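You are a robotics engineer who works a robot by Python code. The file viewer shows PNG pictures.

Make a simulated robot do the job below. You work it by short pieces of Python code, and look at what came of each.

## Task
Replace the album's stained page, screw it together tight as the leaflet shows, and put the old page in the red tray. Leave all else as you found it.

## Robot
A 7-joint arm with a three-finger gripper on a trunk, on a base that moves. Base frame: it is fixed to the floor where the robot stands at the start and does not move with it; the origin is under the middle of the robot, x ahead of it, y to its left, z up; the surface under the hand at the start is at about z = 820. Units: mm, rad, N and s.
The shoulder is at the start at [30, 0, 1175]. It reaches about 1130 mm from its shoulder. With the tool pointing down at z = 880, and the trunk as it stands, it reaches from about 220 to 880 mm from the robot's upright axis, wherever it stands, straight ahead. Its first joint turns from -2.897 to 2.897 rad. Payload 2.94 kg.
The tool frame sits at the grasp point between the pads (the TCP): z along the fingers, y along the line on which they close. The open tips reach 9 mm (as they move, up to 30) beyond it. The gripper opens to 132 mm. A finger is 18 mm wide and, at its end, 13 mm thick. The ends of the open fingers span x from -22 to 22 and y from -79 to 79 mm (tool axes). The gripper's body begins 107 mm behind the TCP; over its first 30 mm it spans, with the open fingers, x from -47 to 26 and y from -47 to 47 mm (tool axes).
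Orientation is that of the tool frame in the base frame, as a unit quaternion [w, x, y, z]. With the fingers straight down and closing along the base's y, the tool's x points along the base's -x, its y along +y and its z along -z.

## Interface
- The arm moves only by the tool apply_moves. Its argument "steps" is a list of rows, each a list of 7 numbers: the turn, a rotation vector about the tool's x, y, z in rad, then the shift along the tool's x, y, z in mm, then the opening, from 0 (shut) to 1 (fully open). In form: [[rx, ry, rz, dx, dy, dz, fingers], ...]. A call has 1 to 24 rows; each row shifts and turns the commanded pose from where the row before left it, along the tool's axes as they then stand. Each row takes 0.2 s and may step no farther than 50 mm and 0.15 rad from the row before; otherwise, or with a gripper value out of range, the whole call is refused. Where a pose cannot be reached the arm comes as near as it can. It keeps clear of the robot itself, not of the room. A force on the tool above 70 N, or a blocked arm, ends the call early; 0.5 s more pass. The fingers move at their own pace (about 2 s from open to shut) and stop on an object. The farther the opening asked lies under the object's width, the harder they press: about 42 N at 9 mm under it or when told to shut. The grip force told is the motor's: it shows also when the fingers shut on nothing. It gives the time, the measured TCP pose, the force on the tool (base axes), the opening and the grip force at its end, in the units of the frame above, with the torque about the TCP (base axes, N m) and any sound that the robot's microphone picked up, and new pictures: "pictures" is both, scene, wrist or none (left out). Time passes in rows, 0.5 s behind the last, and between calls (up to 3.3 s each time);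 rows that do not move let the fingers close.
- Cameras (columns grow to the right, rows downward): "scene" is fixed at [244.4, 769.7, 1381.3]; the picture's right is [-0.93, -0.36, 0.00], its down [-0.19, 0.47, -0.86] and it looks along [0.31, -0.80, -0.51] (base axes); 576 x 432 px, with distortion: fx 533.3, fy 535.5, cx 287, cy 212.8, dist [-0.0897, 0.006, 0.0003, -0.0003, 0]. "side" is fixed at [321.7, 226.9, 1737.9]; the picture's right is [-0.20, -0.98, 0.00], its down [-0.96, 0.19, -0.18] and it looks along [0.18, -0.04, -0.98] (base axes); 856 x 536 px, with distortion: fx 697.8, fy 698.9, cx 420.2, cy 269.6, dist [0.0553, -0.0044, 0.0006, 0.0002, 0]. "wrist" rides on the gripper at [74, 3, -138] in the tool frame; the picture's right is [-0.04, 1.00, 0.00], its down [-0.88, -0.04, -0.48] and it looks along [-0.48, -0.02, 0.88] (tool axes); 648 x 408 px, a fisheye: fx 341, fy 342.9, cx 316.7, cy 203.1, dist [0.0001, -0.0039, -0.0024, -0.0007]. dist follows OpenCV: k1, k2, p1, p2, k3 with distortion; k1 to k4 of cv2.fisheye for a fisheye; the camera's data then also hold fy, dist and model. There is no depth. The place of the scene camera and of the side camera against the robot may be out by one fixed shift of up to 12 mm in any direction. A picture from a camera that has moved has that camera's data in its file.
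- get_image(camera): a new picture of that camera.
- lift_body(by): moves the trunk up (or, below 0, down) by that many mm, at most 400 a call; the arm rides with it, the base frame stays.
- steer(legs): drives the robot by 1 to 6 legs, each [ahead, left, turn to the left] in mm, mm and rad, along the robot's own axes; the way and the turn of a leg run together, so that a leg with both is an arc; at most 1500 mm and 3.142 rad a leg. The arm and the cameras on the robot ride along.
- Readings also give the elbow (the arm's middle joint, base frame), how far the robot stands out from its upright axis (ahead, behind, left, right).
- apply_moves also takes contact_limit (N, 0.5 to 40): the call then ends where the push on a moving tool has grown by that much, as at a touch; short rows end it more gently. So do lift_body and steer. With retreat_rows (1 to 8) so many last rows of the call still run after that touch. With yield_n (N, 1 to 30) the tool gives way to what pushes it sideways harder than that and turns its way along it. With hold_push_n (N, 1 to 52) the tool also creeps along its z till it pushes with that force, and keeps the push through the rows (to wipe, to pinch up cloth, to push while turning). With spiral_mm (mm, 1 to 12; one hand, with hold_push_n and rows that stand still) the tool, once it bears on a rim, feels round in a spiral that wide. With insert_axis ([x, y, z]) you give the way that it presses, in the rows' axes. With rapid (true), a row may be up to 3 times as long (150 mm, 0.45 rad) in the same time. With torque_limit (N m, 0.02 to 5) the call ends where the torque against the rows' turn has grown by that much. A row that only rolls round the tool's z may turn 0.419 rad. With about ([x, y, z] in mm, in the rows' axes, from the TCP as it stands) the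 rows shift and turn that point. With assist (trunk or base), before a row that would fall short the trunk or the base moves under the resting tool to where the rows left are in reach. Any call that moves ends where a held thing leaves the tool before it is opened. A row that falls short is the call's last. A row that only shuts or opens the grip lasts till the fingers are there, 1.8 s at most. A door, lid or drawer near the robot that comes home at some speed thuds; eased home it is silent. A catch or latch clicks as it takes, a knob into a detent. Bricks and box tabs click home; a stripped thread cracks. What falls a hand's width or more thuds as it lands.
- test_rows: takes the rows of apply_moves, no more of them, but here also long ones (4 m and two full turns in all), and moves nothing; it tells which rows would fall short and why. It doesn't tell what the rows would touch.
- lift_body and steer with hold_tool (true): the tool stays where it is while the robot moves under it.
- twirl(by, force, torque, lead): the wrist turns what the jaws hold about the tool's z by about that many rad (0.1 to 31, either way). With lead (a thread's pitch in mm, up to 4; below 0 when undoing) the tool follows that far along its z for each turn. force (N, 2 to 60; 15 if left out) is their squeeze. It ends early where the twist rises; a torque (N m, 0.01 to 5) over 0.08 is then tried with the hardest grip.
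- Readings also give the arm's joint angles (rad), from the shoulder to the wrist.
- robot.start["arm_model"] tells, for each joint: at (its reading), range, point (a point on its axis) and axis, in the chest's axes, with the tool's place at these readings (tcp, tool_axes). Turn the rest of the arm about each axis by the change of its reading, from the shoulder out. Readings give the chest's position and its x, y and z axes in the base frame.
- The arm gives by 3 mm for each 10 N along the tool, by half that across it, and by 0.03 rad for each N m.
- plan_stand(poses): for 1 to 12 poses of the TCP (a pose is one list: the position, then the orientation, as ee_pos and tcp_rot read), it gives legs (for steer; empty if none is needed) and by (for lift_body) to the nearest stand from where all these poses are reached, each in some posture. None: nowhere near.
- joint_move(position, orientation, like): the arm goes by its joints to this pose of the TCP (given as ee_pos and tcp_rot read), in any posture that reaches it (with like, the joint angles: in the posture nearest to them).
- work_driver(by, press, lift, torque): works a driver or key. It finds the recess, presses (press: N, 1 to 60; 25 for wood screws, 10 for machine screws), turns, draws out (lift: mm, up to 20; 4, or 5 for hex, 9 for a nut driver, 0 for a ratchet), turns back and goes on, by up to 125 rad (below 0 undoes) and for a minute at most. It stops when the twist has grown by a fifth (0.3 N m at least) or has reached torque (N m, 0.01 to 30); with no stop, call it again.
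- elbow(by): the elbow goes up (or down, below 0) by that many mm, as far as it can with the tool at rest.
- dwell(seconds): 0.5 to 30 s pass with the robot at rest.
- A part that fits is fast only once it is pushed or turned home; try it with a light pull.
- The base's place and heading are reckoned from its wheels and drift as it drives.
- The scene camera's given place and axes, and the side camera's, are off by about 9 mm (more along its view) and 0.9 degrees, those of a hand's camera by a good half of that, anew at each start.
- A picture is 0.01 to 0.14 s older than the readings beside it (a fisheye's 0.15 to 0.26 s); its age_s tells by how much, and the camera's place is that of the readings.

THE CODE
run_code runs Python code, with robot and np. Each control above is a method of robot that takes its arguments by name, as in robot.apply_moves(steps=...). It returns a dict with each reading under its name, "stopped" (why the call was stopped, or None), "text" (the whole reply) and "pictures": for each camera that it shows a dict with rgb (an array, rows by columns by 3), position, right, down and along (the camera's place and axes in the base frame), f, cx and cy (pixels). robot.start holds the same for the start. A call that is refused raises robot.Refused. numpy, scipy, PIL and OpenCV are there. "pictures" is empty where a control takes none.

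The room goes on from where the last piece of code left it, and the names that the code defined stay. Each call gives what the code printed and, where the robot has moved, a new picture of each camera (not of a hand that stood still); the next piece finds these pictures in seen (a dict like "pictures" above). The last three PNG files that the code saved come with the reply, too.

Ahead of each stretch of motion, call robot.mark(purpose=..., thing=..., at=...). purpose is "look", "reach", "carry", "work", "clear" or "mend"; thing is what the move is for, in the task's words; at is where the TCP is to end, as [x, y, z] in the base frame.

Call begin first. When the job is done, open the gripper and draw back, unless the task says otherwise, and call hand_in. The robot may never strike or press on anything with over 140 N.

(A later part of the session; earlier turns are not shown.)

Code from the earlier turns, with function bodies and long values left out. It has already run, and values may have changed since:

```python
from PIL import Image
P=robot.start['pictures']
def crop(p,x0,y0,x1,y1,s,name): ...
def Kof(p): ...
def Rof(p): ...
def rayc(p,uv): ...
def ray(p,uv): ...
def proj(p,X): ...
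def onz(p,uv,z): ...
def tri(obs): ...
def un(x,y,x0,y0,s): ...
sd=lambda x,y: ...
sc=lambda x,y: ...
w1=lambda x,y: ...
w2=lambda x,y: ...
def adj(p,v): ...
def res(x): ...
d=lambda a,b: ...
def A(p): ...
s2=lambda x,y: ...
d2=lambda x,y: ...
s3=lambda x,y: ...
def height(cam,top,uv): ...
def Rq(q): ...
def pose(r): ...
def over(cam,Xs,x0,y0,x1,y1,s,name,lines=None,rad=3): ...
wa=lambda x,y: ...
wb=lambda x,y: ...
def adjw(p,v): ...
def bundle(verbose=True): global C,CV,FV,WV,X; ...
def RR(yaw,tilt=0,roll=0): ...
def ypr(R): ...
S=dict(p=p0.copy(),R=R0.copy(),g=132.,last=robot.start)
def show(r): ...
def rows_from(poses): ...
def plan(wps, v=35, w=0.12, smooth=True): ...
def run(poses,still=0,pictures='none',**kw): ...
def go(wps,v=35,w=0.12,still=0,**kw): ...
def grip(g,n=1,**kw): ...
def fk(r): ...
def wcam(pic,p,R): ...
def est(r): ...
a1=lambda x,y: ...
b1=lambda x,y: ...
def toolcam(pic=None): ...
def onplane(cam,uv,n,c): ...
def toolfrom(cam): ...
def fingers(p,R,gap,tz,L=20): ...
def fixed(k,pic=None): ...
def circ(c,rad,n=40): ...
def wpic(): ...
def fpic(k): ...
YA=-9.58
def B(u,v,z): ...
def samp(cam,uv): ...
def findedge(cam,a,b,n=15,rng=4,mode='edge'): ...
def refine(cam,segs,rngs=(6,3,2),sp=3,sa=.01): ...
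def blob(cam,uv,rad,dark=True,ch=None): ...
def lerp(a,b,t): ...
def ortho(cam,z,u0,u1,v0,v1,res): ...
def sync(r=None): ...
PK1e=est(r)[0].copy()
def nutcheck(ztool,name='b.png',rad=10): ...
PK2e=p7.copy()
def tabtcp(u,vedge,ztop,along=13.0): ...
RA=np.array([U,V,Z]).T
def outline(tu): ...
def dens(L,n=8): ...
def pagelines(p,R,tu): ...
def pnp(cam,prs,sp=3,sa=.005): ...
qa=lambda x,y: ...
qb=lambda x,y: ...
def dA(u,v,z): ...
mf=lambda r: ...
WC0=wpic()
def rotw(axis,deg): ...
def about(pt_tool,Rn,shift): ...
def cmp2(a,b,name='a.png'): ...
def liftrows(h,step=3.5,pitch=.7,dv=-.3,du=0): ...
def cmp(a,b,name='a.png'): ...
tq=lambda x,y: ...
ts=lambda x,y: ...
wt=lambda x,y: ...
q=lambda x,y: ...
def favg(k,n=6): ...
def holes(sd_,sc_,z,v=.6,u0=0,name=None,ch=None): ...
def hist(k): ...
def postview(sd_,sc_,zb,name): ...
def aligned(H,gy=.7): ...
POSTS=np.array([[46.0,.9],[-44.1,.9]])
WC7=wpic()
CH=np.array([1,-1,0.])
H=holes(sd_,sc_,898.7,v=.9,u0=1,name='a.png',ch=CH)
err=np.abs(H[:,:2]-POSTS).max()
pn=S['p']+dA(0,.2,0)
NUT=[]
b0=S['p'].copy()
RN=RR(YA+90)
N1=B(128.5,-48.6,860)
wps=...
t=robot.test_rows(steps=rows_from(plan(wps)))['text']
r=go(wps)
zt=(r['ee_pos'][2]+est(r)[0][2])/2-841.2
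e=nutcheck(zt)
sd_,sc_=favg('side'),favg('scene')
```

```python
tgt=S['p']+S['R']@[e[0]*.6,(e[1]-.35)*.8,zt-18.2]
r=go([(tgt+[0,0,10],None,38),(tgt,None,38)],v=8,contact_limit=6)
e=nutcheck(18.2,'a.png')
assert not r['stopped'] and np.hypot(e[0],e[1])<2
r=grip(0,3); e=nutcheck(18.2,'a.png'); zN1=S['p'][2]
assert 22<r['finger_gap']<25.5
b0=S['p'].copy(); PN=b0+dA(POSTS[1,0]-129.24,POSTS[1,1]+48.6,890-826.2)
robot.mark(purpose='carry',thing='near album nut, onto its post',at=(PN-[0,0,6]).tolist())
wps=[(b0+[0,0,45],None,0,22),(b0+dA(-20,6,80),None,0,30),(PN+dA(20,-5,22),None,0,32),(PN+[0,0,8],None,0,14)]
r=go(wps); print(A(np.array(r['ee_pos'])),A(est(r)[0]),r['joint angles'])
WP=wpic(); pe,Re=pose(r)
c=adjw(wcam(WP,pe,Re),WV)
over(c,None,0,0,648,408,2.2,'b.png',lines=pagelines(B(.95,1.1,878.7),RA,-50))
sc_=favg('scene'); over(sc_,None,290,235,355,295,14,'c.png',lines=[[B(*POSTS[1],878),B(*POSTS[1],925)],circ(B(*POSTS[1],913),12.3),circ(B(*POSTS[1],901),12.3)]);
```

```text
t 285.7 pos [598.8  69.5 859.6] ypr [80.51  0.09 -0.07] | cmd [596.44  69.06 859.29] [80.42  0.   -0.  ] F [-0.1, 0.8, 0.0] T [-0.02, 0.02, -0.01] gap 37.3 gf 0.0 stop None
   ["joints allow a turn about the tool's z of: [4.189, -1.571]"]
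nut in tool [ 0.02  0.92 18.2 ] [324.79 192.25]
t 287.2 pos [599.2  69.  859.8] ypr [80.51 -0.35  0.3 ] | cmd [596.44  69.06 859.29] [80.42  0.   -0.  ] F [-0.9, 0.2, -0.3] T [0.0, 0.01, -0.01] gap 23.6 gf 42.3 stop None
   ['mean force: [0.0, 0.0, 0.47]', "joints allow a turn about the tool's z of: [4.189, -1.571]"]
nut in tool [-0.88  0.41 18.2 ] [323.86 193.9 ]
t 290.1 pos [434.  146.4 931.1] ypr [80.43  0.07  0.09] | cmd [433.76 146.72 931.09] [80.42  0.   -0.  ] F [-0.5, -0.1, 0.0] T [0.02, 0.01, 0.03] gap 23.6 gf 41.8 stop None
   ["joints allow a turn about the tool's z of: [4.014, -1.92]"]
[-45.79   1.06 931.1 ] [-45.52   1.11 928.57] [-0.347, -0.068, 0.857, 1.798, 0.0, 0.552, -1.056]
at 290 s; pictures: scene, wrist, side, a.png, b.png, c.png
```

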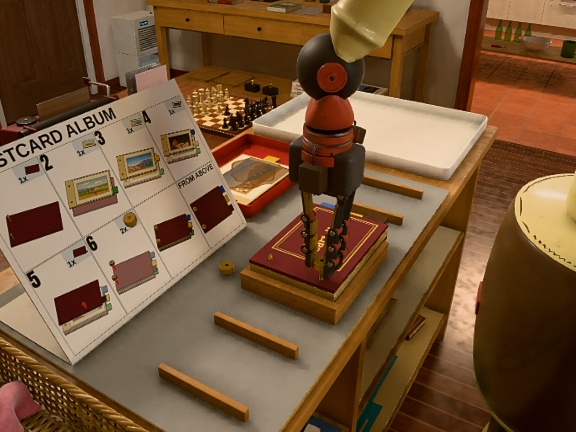

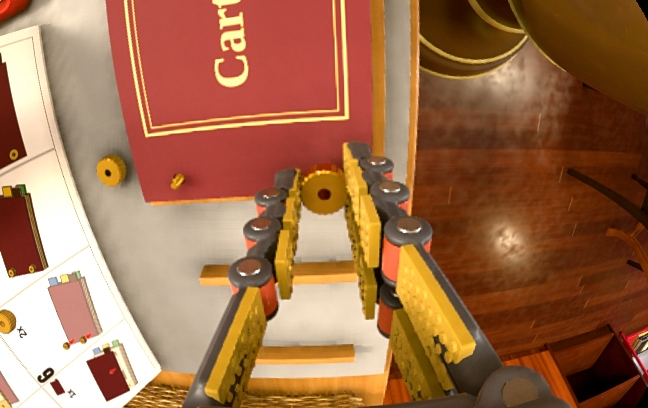

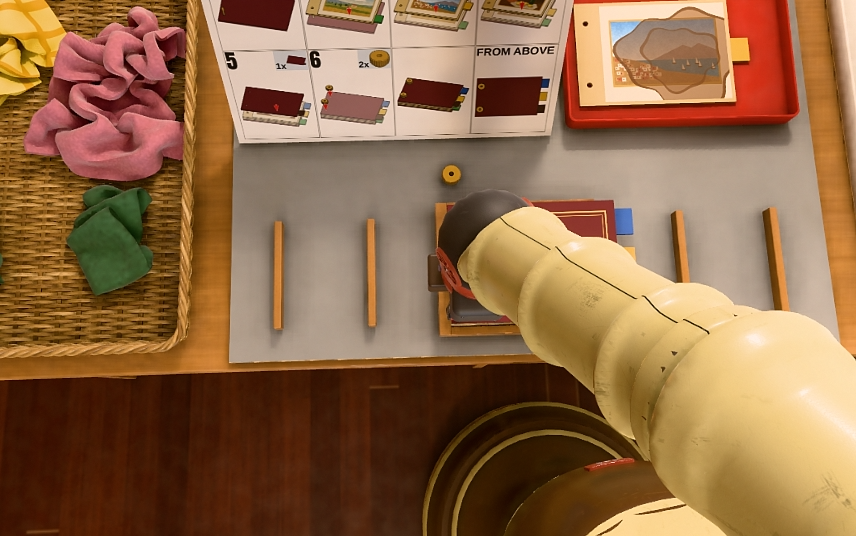

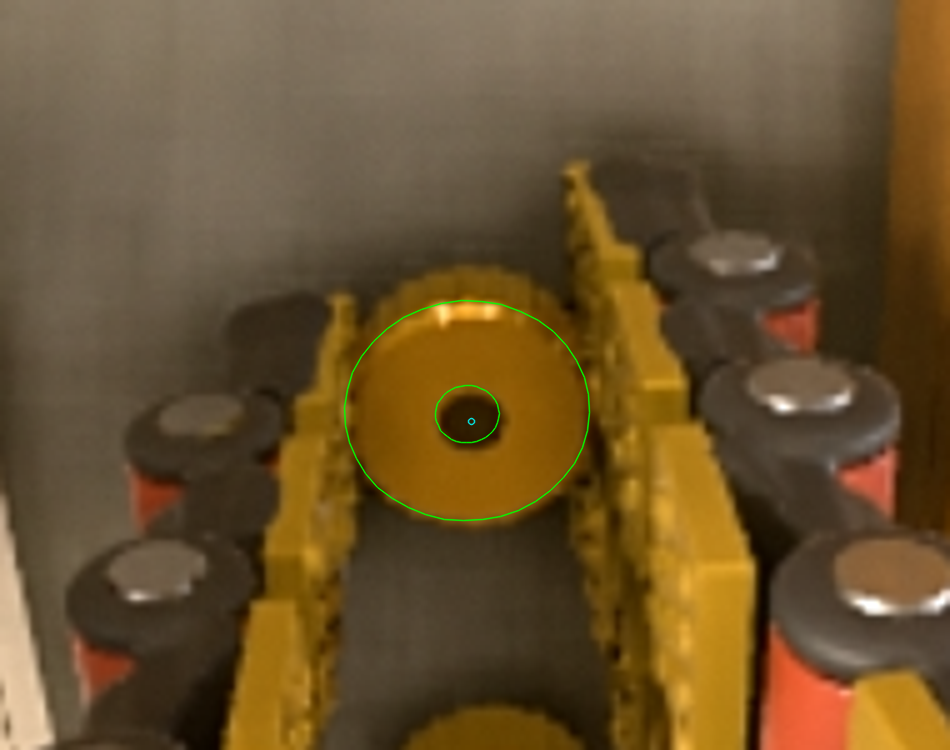

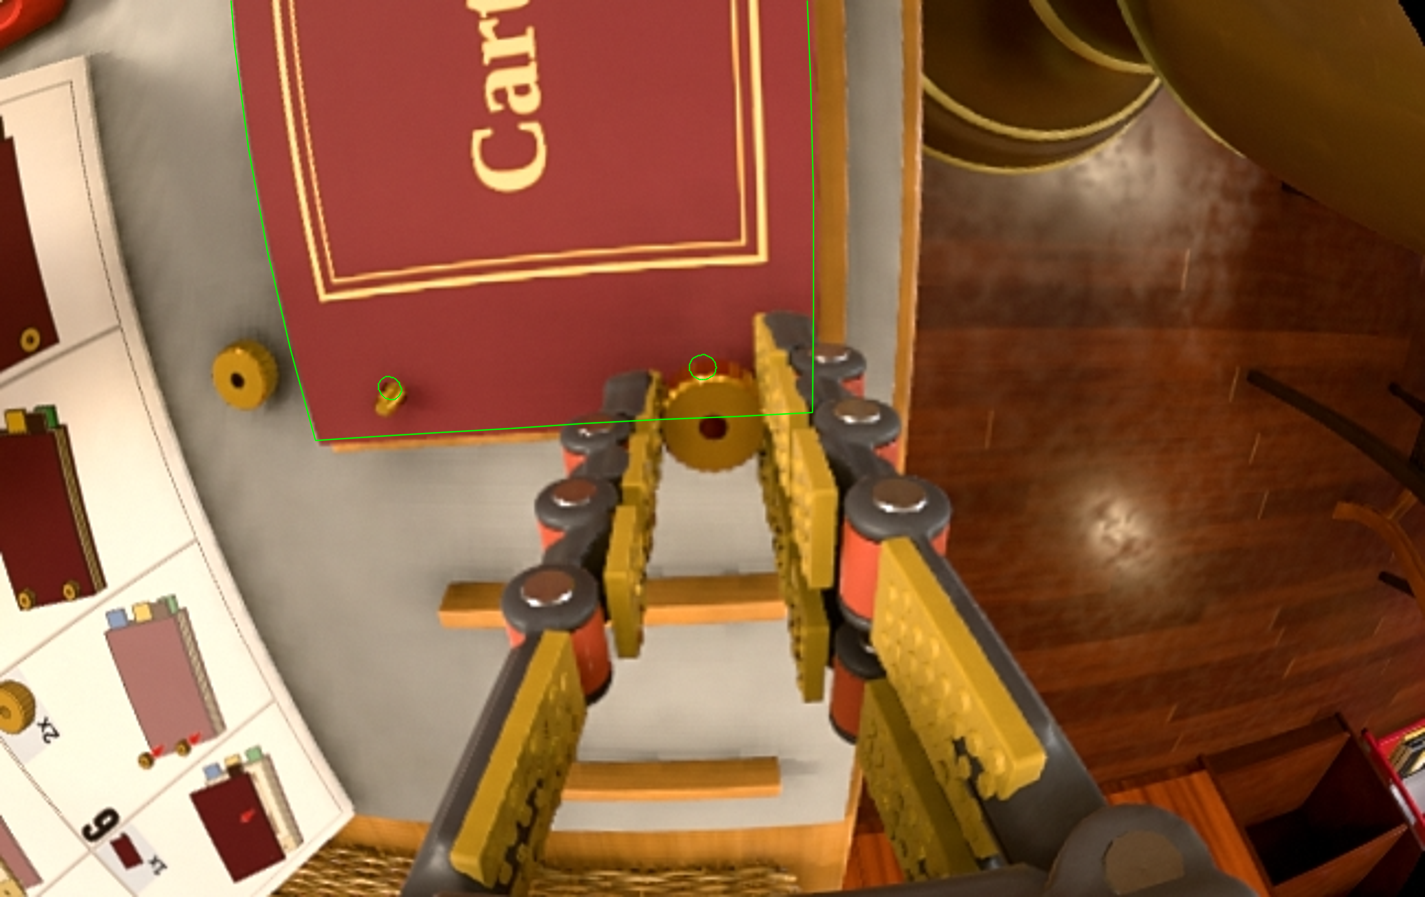

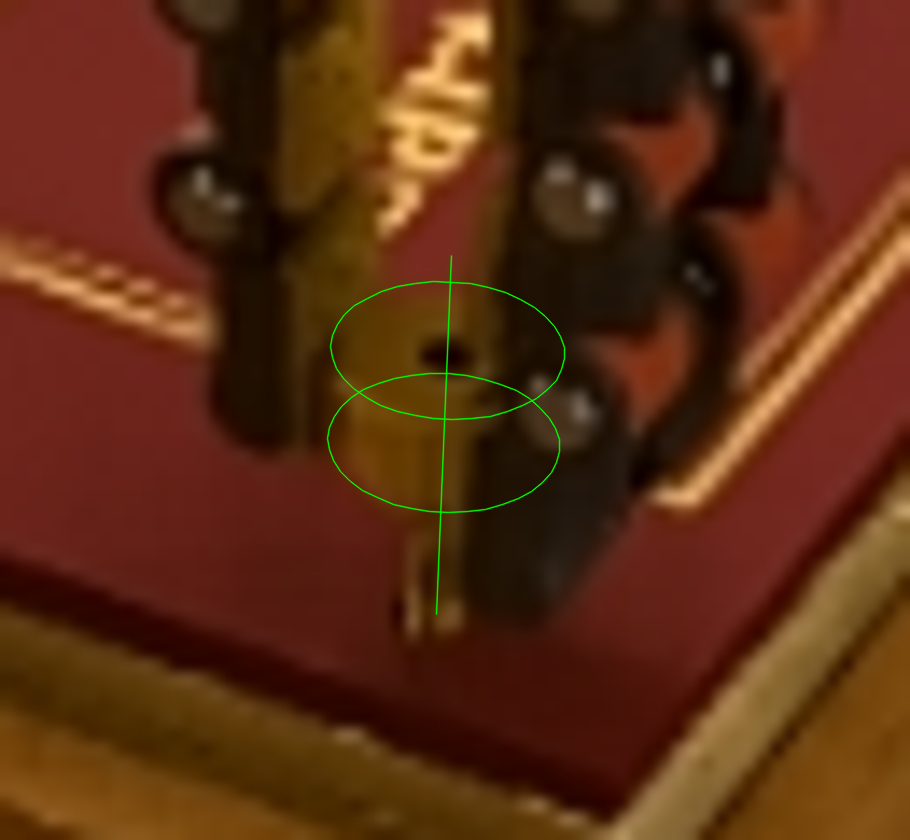

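```python
CO=np.array([1.0,1.3])
def covsegs(): 
    f=lambda u,v:B(u+CO[0],v+CO[1],878.7)
    return [(f(75,12),f(75,-50)),(f(75,-50),f(75,-110)),(f(72,15),f(-5,15)),(f(-75,-20),f(-75,-110)),(f(58,-30.9),f(-58,-30.9),'line'),(f(61,-35),f(61,-110),'line'),(f(-61,-35),f(-61,-110),'line')]
def nutpos(k,segs=None):
    r=S['last']; w=wpic(); pe,Re=pose(r)
    c=refine(adjw(wcam(w,pe,Re),WV),segs or covsegs(),rngs=(4,3,2),sa=.003); a,b=toolfrom(c); print('tool',A(a),ypr(b))
    sc_=favg('scene'); uvw=blob(c,blob(c,[323.8,193.5],10),10); g=onz(c,uvw,a[2]-18)
    uvs=blob(sc_,blob(sc_,proj(sc_,g)[0],2.8),2.8)
    x,e=tri([(c,uvw),(sc_,uvs)]); print('nut wrist only',A(g),'tri',A(x),e,'post',POSTS[k])
    i1=over(c,None,100,60,560,260,3,None,lines=pagelines(B(*CO,878.7),RA,-50)+[np.linspace(s[0],s[1],10) for s in (segs or covsegs())]+[circ(B(*p,889.7),1.8) for p in POSTS])
    i2=over(sc_,[x],*(proj(sc_,x)[0].astype(int)-[20,15]),*(proj(sc_,x)[0].astype(int)+[20,25]),15,None,lines=[[B(*POSTS[k],878),B(*POSTS[k],925)]])
    Image.fromarray(np.hstack([i1,i2])).save('a.png'); return A(g),A(x)
g,x=nutpos(1)
```

```text
refine [ 1.03 -2.12 -1.    0.1  -0.04  0.03] med 0.18494029368069267 98
tool [-44.4   -0.6  930.25] [80.46 -0.04  0.11]
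nut wrist only [-44.81   0.23 912.25] tri [-44.52   0.5  911.96] [array([-0.6,  0.3]), array([0.2, 0.1])] post [-44.1   0.9]
at 290 s; pictures: a.png
```

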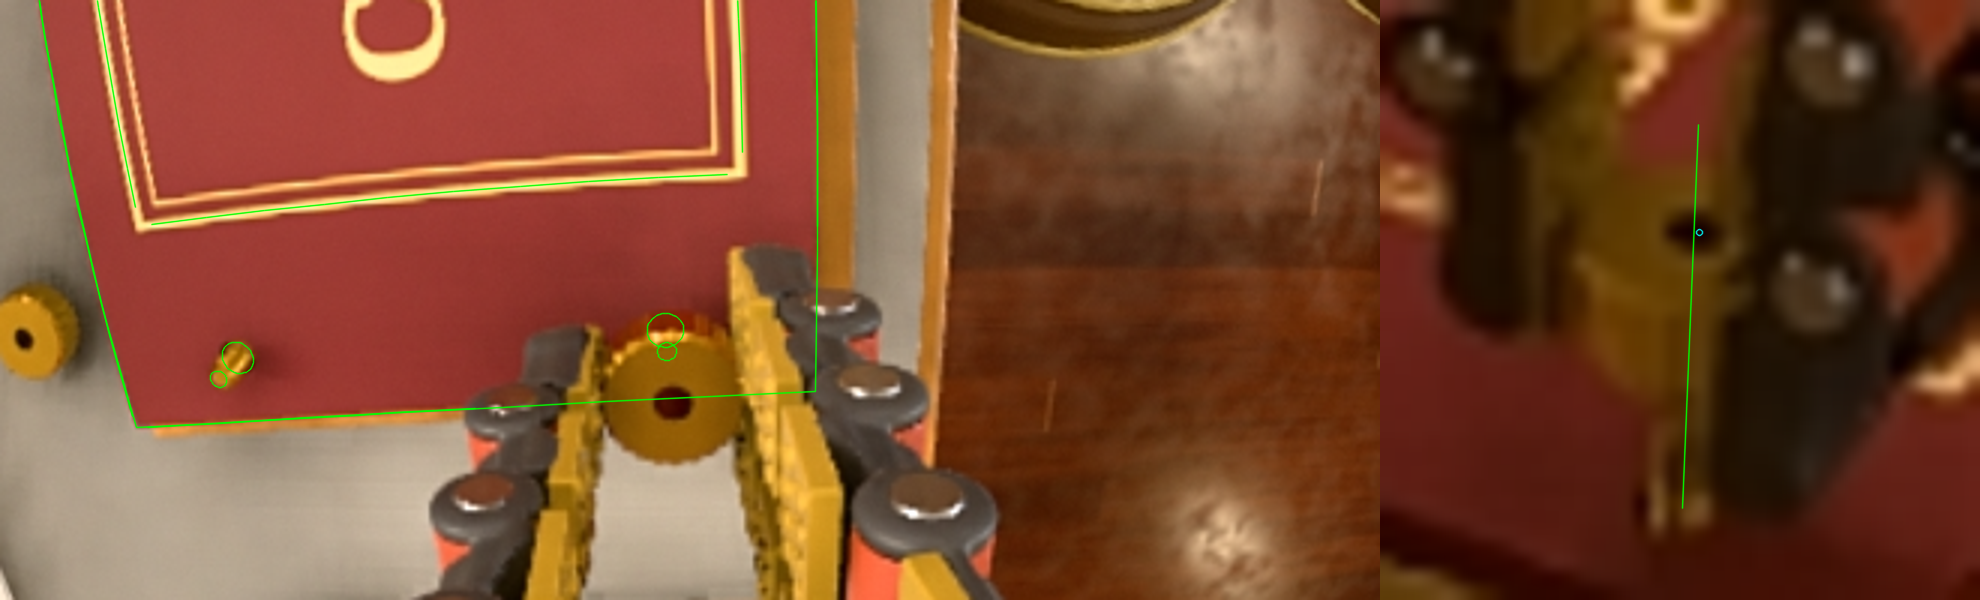

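```python
pn=S['p']+dA(.4,.4,0); z0=r['ee_pos'][2]; Rk=S['R'].copy()
r=run([(pn+dA(0,0,-z),Rk,0) for z in (2.5,5,6.8,8.3,9.8,11.3,12.8,14.2,15.6,17)],contact_limit=4)
print('went down',z0-r['ee_pos'][2]); S['R']=Rk
g,x=nutpos(1)
```

```text
t 292.7 pos [433.5 146.9 917.2] ypr [80.43  0.07  0.09] | cmd [433.5 146.9 917.2] [80.43  0.07  0.09] F [0.7, -2.1, -1.1] T [0.0, -0.03, 0.04] gap 23.6 gf 42.0 stop stopped in row 10: the force on the tool changed by as much as was asked; the commanded pose now lies on the row's line, as far along as the tool got
   ["joints allow a turn about the tool's z of: [4.014, -1.92]", "stopped in row 10: the force on the tool changed by as much as was asked; the commanded pose now lies on the row's line, as far along as the tool got"]
went down 13.899999999999977
refine [ 1.44 -2.31 -1.48  0.22 -0.01 -0.09] med 0.18376838340256582 98
tool [-44.51  -0.07 916.01] [80.34 -0.14  0.06]
nut wrist only [-44.89   0.81 898.01] tri [-44.84   0.81 898.05] [array([-0.1,  0. ]), array([0., 0.])] post [-44.1   0.9]
at 293 s; pictures: scene, wrist, side, a.png
```

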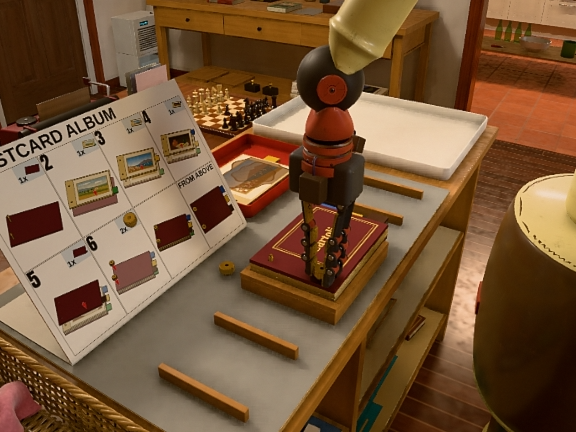

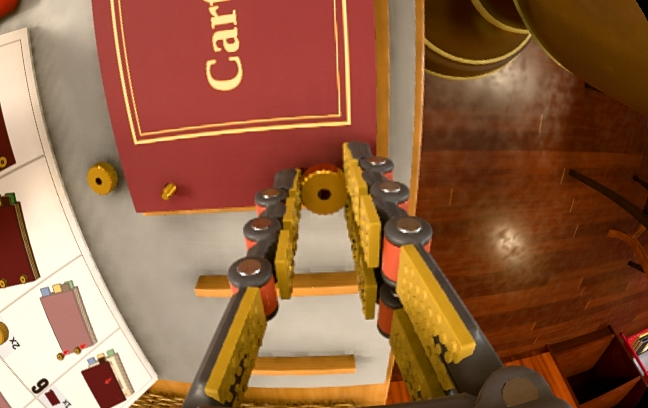

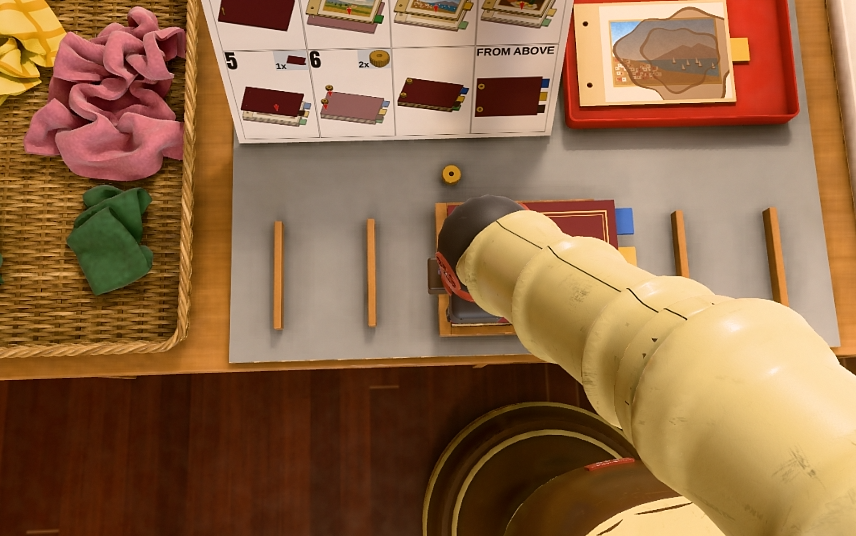

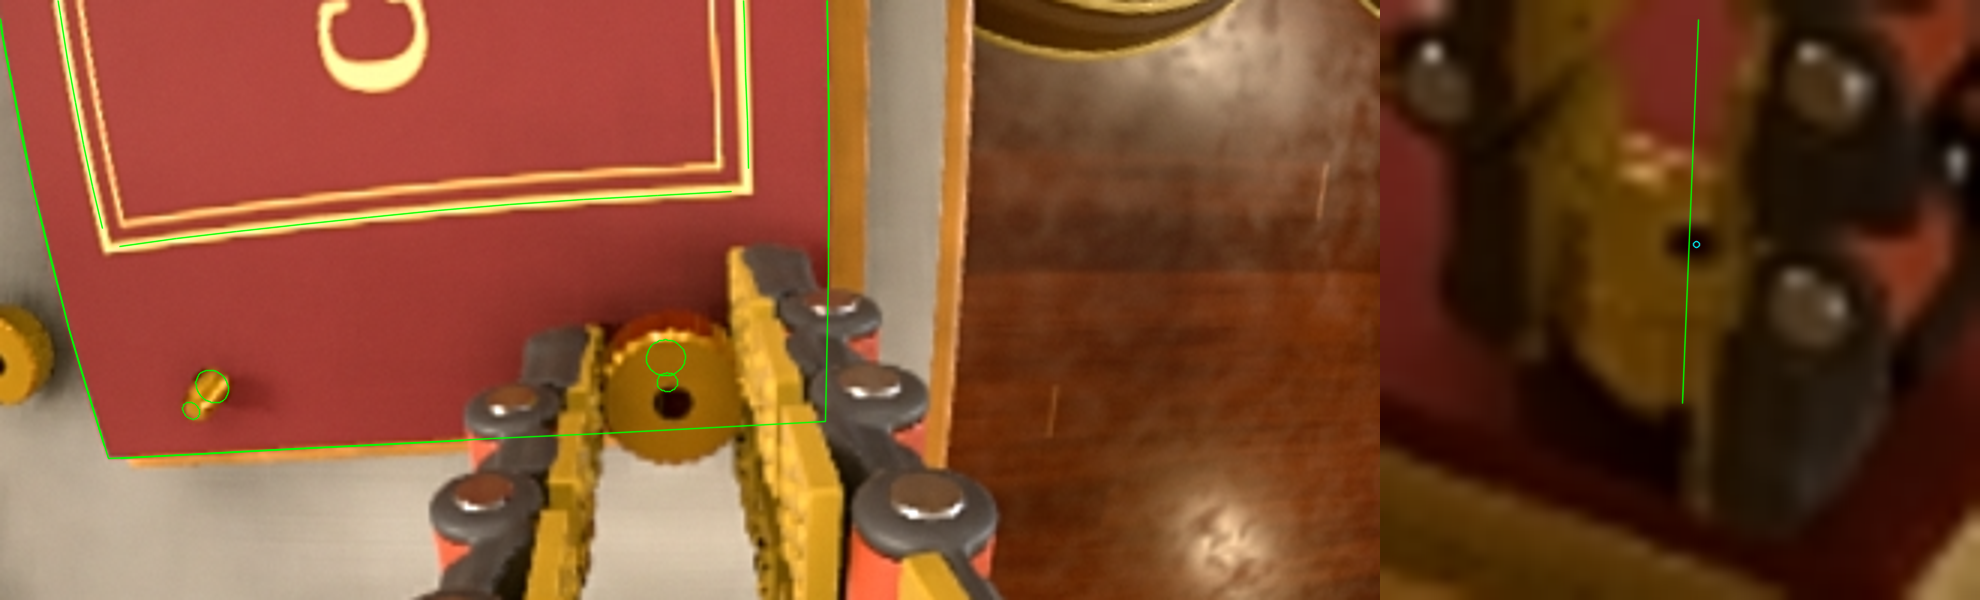

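```python
robot.mark(purpose='work',thing='near album nut, screwing it tight',at=(S['p']-[0,0,4.5]).tolist())
z1=r['ee_pos'][2]
r=robot.apply_moves(steps=[[0,0,0,0,0,.6,0]]+[[0,0,a,0,0,a/6.283,0] for a in [.15,.3]+[.38]*8+[.2]],hold_push_n=4,torque_limit=.3); show(r); print('down',z1-r['ee_pos'][2],r['joint angles'])
S['p'],S['R']=pose(r)
e=nutcheck(18.2,'b.png')
```

```text
t 295.8 pos [433.9 147.8 916.6] ypr [-130.97    0.2     0.16] | cmd [433.5 146.9 917.2] [80.42  0.   -0.  ] F [-2.0, 2.1, 1.5] T [0.01, -0.08, 0.03] gap 23.6 gf 41.7 stop None
   ["joints allow a turn about the tool's z of: [0.349, -5.585]"]
down 0.6000000000000227 [-0.347, -0.028, 0.846, 1.805, 0.007, 0.513, 2.628]
nut in tool [-0.84  0.41 18.2 ] [323.86 193.83]
at 296 s; pictures: scene, wrist, side, b.png
```

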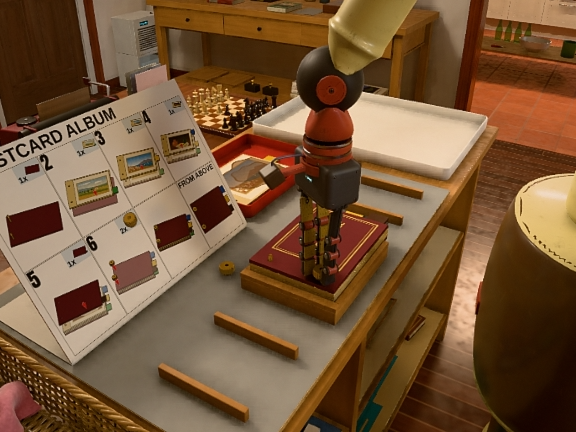

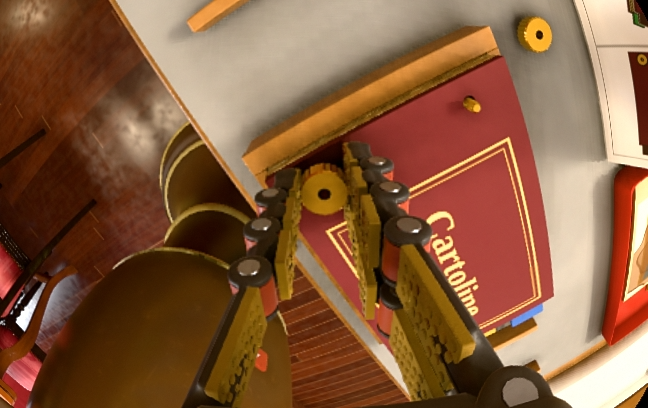

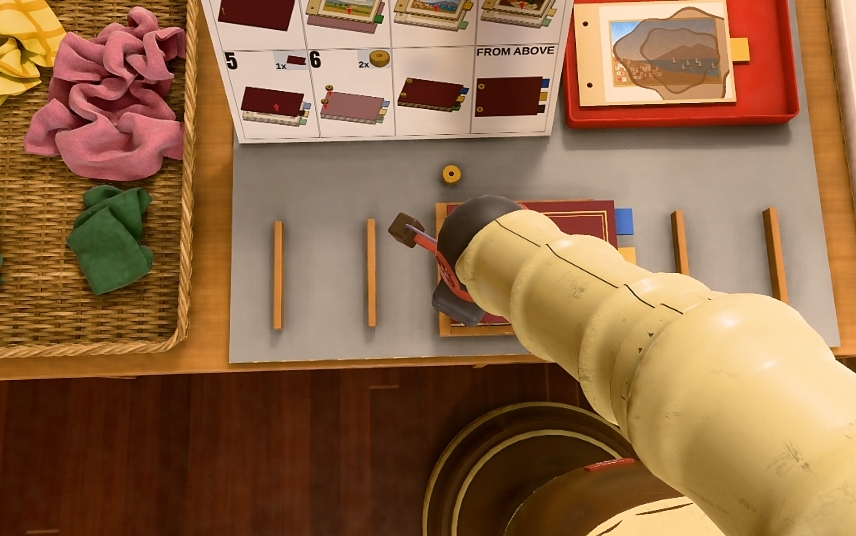

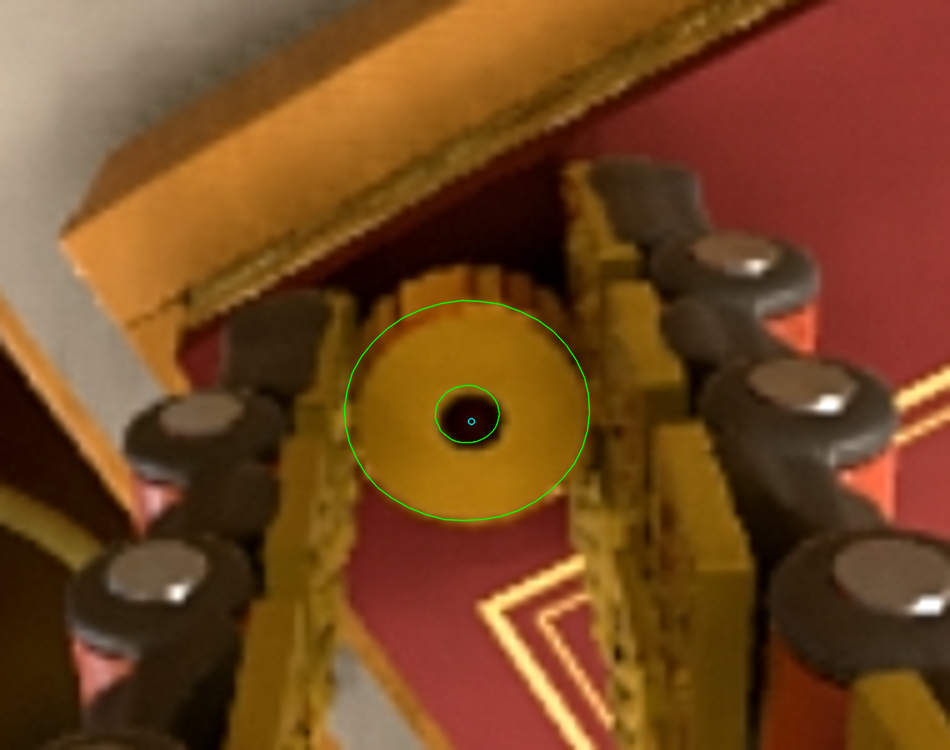

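```python
r=robot.twirl(by=28,force=15,torque=0.45,lead=1.0); show(r); print('down',z1-r['ee_pos'][2],r['joint angles'])
S['p'],S['R']=pose(r)
e=nutcheck(18.2,'b.png')
sc_=favg('scene',3); over(sc_,None,290,235,355,295,14,'c.png',lines=[circ(B(*POSTS[1],893.7),12.3)]);
```

```text
t 358.5 pos [433.5 146.2 913.3] ypr [23.65 -0.29  0.29] | cmd [433.9 147.8 916.6] [-130.97    0.2     0.16] F [0.0, -0.7, -0.7] T [0.0, 0.01, 0.02] gap 35.4 gf 0.0 stop the twist at the wrist rose to the torque asked for
   ['mean force: [-0.74, 0.05, -0.32]', 'fingers rolled: 22.427', 'strokes: 10']
down 3.900000000000091 [-0.349, 0.049, 0.731, 1.888, -0.007, 0.464, -0.058]
nut in tool [-0.94  1.1  18.2 ] [325.23 193.94]
at 359 s; pictures: scene, wrist, side, b.png, c.png
```

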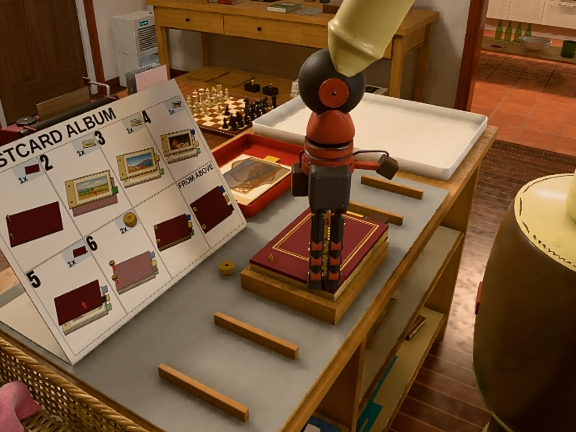

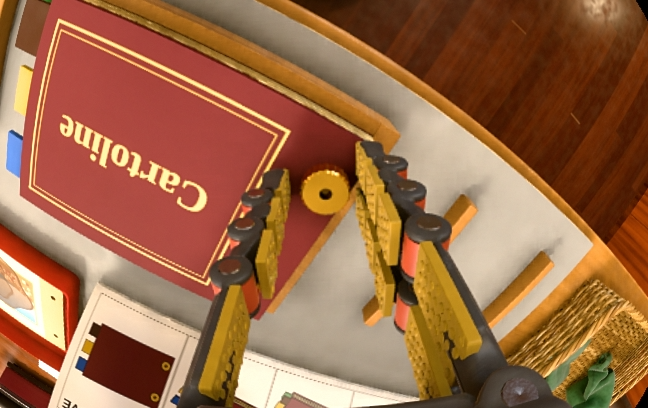

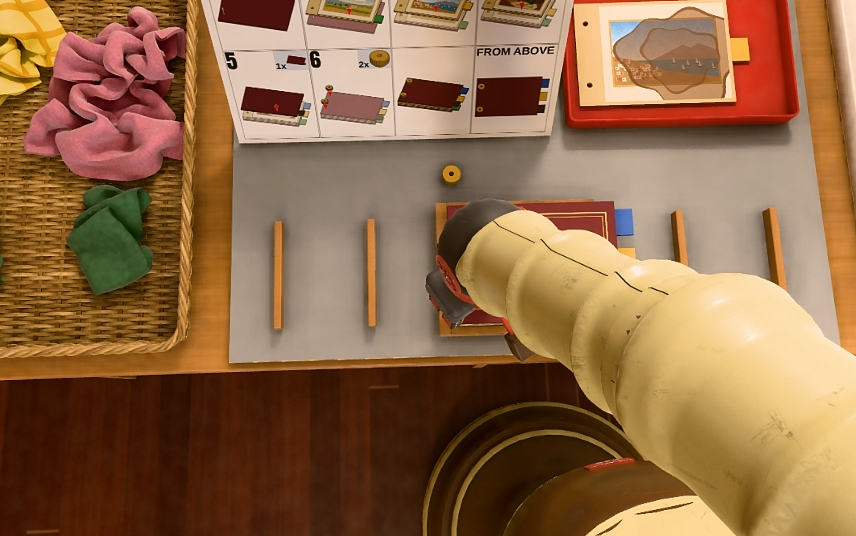

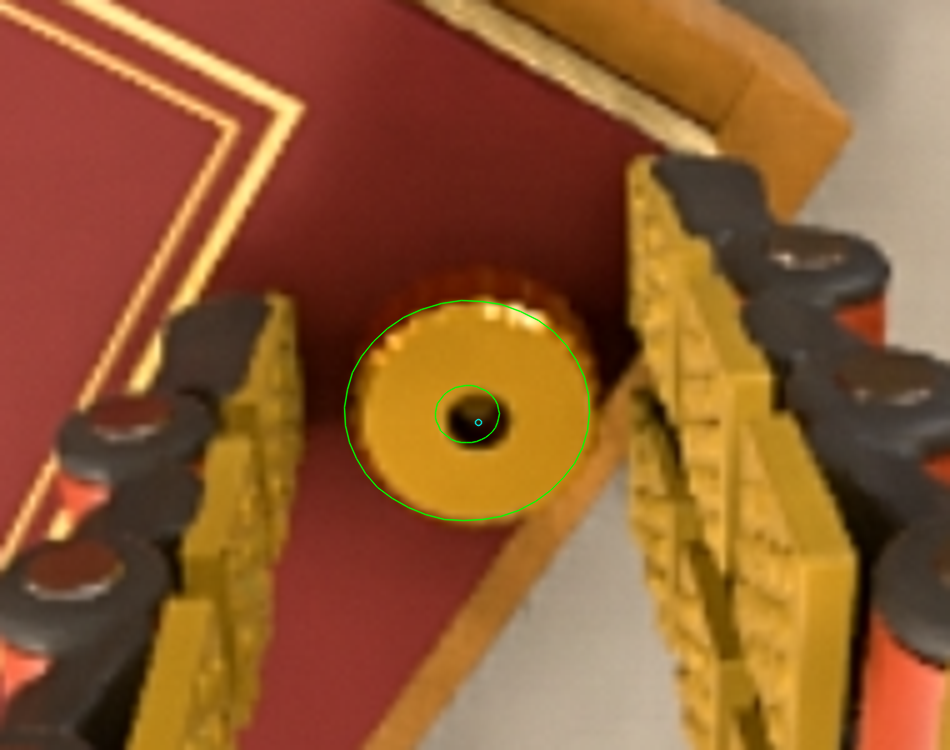

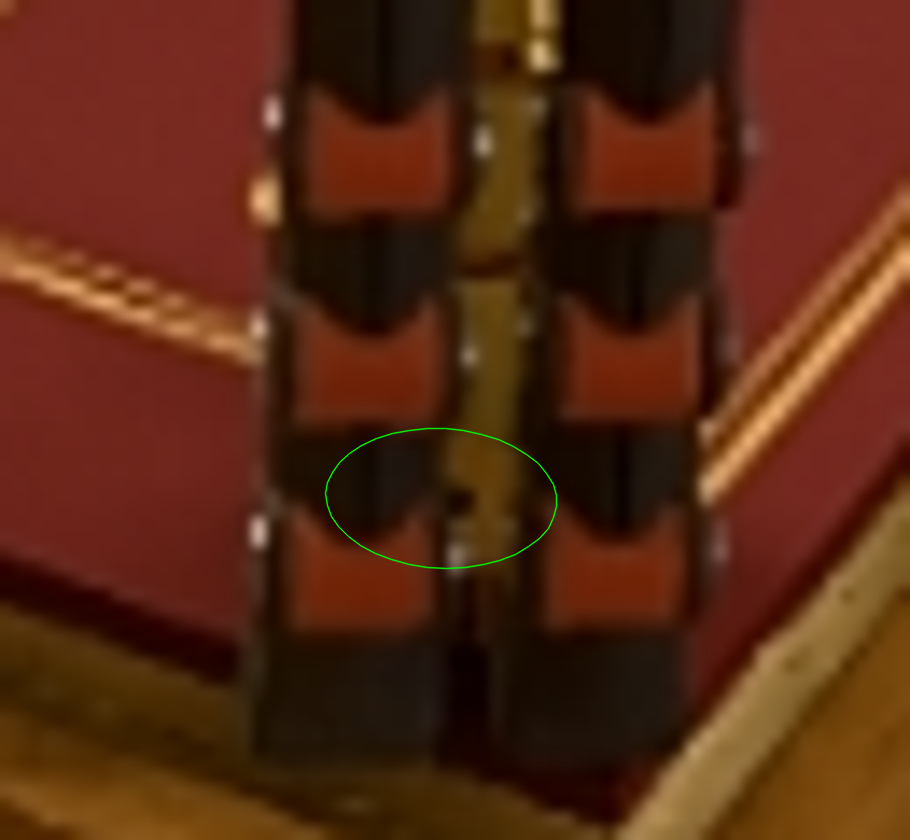

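```python
S['g']=36; b0=S['p'].copy(); N2=B(128.6,7.4,860)
wps=[(b0+dA(0,0,22),None,38,14),(b0+dA(25,0,36),RR(35),38,30),(B(105,6,940),RR(75),38),(N2+[0,0,55],RN,38,28),(N2+[0,0,19],RN,38,15)]
t=robot.test_rows(steps=rows_from(plan(wps,w=.14)))['text']; print(t); assert 'every row' in t
robot.mark(purpose='reach',thing='far album nut',at=N2.tolist())
r=go(wps,w=.14); print(A(np.array(r['ee_pos'])),A(est(r)[0]))
zt=(r['ee_pos'][2]+est(r)[0][2])/2-841.2
e=nutcheck(zt)
sd_,sc_=favg('side'),favg('scene'); postview(sd_,sc_,878.7,'a.png'); G3=(sd_,sc_)
def nuttri(sd_,sc_,g):
    ob=[(cam,blob(cam,blob(cam,proj(cam,g)[0],rad),rad)) for cam,rad in((sd_,5),(sc_,3.5))]; x,e=tri(ob); print('nut',A(x),e); return A(x)
nuttri(sd_,sc_,B(-45,0,893.7))
print('at start'); [nuttri(fixed('side',P['side']),fixed('scene',P['scene']),B(u,0,893.7)) for u in(-45,45)];
```

```text
every row is in reach
t 361.7 pos [606.8 124.4 878.9] ypr [80.43 -0.09  0.07] | cmd [607.01 123.63 879.  ] [80.42  0.   -0.  ] F [-0.2, 1.0, 0.4] T [-0.03, 0.0, 0.0] gap 38.5 gf 0.0 stop None
   ["joints allow a turn about the tool's z of: [4.189, -1.745]"]
[128.26   8.13 878.9 ] [129.26   7.5  877.48]
nut in tool [-0.28  0.66 36.99] [323.43 177.31]
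nut [-44.65   0.79 893.29] [array([-0.1, -0.1]), array([0.1, 0. ])]
at start
nut [-44.86   0.03 893.3 ] [array([0., 0.]), array([-0., -0.])]
nut [ 45.57   0.04 893.43] [array([-0., -0.]), array([0., 0.])]
at 362 s; pictures: scene, wrist, side, b.png, a.png
```

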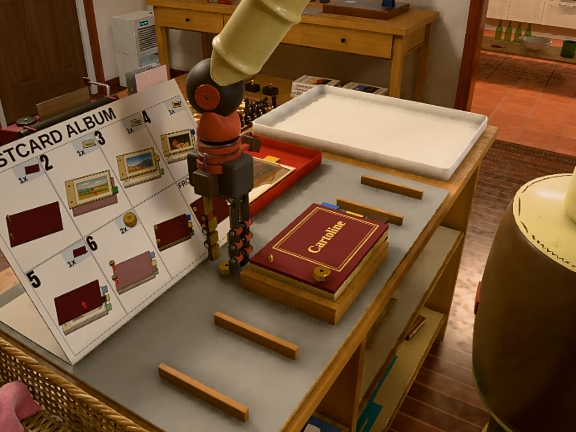

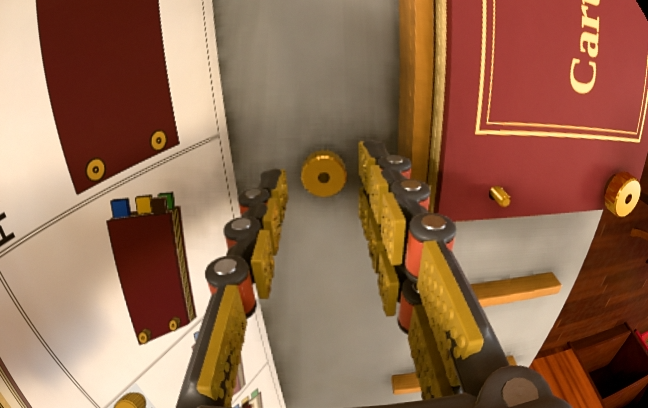

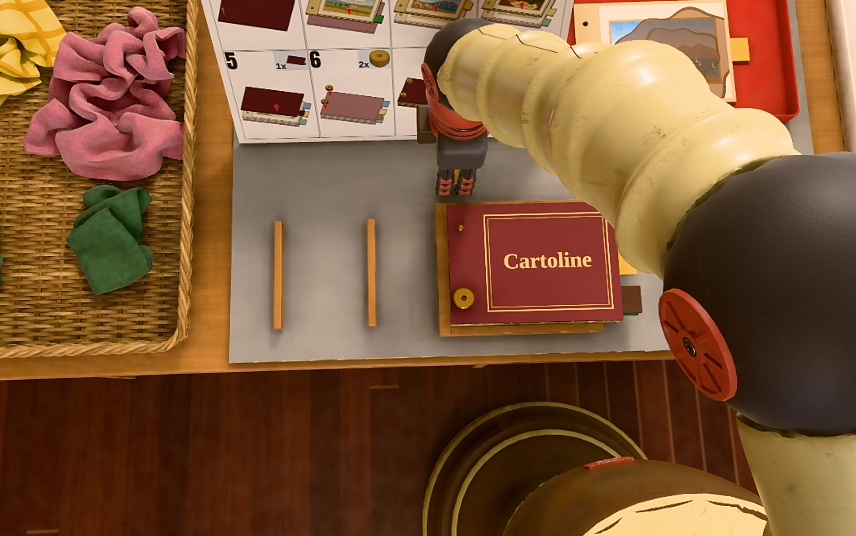

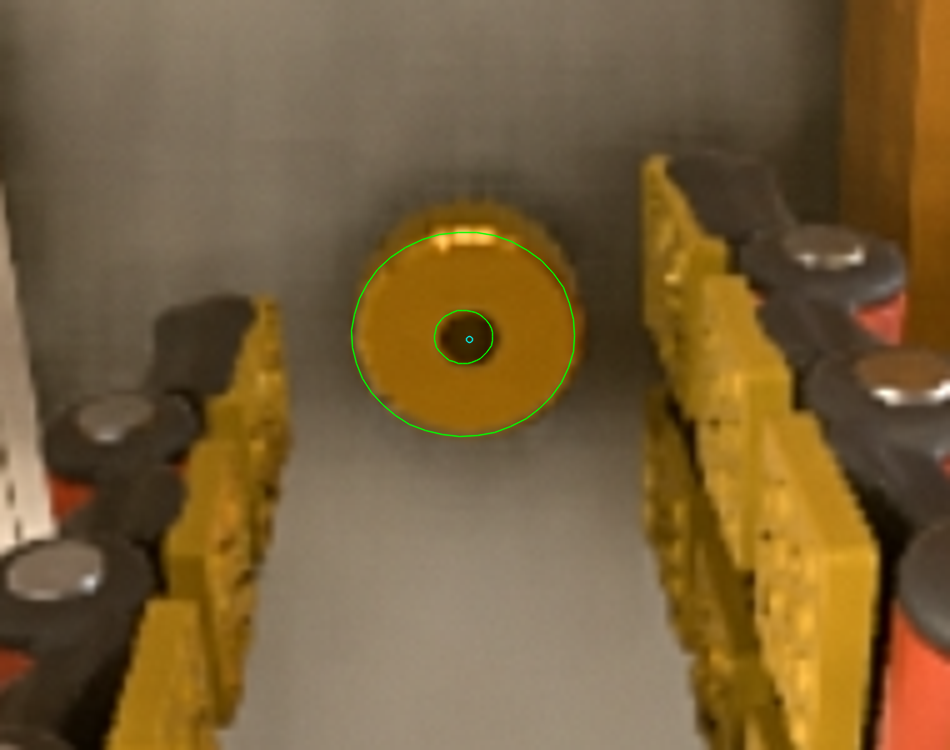

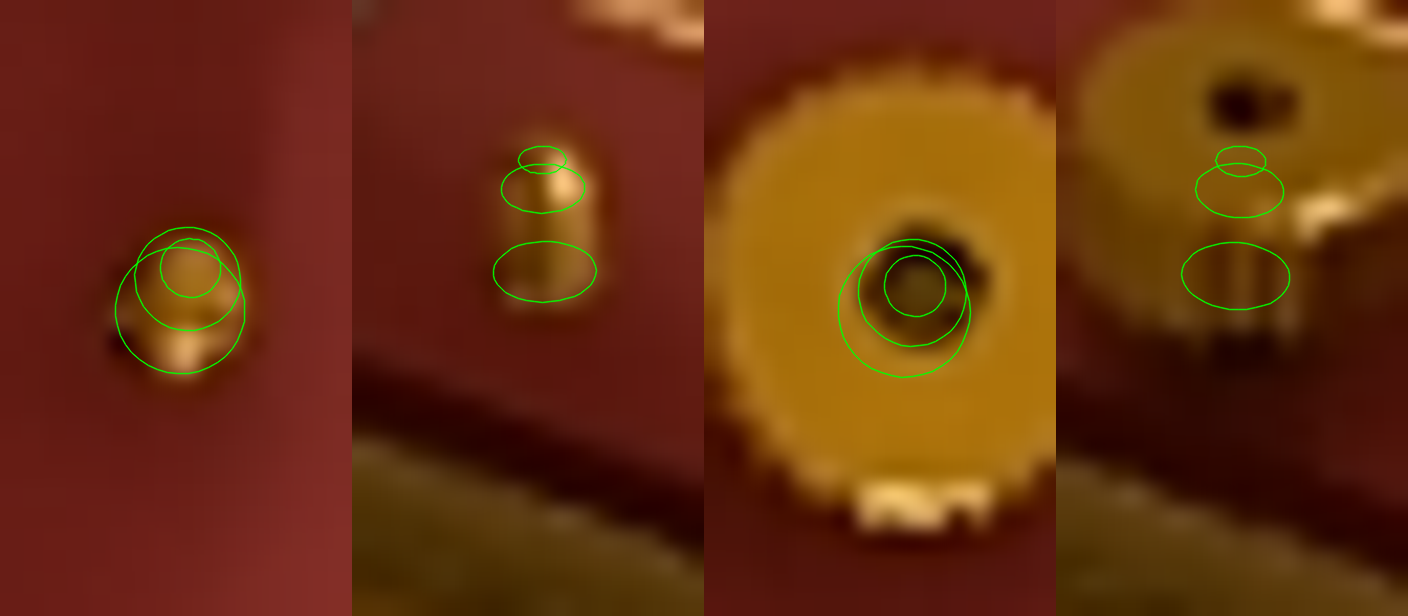

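```python
POSTS=np.array([[45.6,.75],[-44.6,.8]]); CO=np.array([.4,1.1])
tgt=S['p']+S['R']@[0,(e[1]-.35)*.8,zt-18.2]
r=go([(tgt+[0,0,10],None,38),(tgt,None,38)],v=8,contact_limit=6)
e=nutcheck(18.2,'b.png')
assert not r['stopped'] and np.hypot(e[0],e[1])<2.3
r=grip(0,3); e=nutcheck(18.2,'b.png')
assert 22<r['finger_gap']<25.5
b0=S['p'].copy(); PF=b0+dA(POSTS[0,0]-130.07,POSTS[0,1]-7.17,890-826.2)
robot.mark(purpose='carry',thing='far album nut, onto its post',at=(PF-[0,0,6]).tolist())
wps=[(b0+[0,0,48],None,0,22),(b0+dA(-15,-1,80),None,0,28),(PF+dA(15,1,21),None,0,28),(PF+[0,0,8],None,0,14)]
r=go(wps); print(A(np.array(r['ee_pos'])),A(est(r)[0]),r['joint angles'])
f=lambda u,v:B(u+CO[0],v+CO[1],878.7)
SEGF=[(f(75,-15),f(75,-110)),(f(-72,15),f(-5,15)),(f(-75,10),f(-75,-50)),(f(-75,-50),f(-75,-110)),(f(58,-30.9),f(-58,-30.9),'line'),(f(61,-35),f(61,-110),'line'),(f(-61,-35),f(-61,-110),'line')]
g,x=nutpos(0,SEGF)
```

```text
t 362.9 pos [607.5 124.5 859.8] ypr [80.43 -0.09  0.07] | cmd [606.77 123.67 860.21] [80.42  0.   -0.  ] F [-0.3, -0.3, -0.5] T [-0.02, -0.02, -0.02] gap 38.5 gf 0.1 stop None
   ["joints allow a turn about the tool's z of: [4.189, -1.745]"]
nut in tool [-0.07 -0.11 18.2 ] [322.76 192.51]
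t 364.4 pos [607.3 124.3 858.9] ypr [80.43 -0.09  0.07] | cmd [606.77 123.67 860.21] [80.42  0.   -0.  ] F [-0.4, -0.2, -0.1] T [-0.01, -0.03, -0.01] gap 23.5 gf 41.8 stop None
   ['mean force: [0.03, -0.02, 0.64]', "joints allow a turn about the tool's z of: [4.189, -1.745]"]
nut in tool [-1.    0.46 18.2 ] [323.97 194.11]
t 366.7 pos [521.2 131.6 933.6] ypr [80.43 -0.09  0.07] | cmd [522.41 131.39 932.01] [80.42  0.   -0.  ] F [0.1, -0.8, -0.4] T [-0.03, 0.01, 0.02] gap 23.5 gf 41.2 stop None
   ["joints allow a turn about the tool's z of: [4.014, -1.745]"]
[ 42.66   0.98 933.6 ] [ 44.23   0.25 934.18] [-0.26, 0.176, 0.651, 1.702, 0.002, 0.604, -1.145]
refine [ 1.51 -2.85 -0.46  0.19  0.02  0.07] med 0.1405174987831889 92
tool [ 44.42  -1.14 933.39] [80.5  -0.27  0.03]
nut wrist only [ 43.97  -0.14 915.39] tri [ 42.98  -3.31 920.38] [array([ 2. , -1.2]), array([-0.7, -0.2])] post [45.6   0.75]
at 367 s; pictures: scene, wrist, side, b.png, a.png
```

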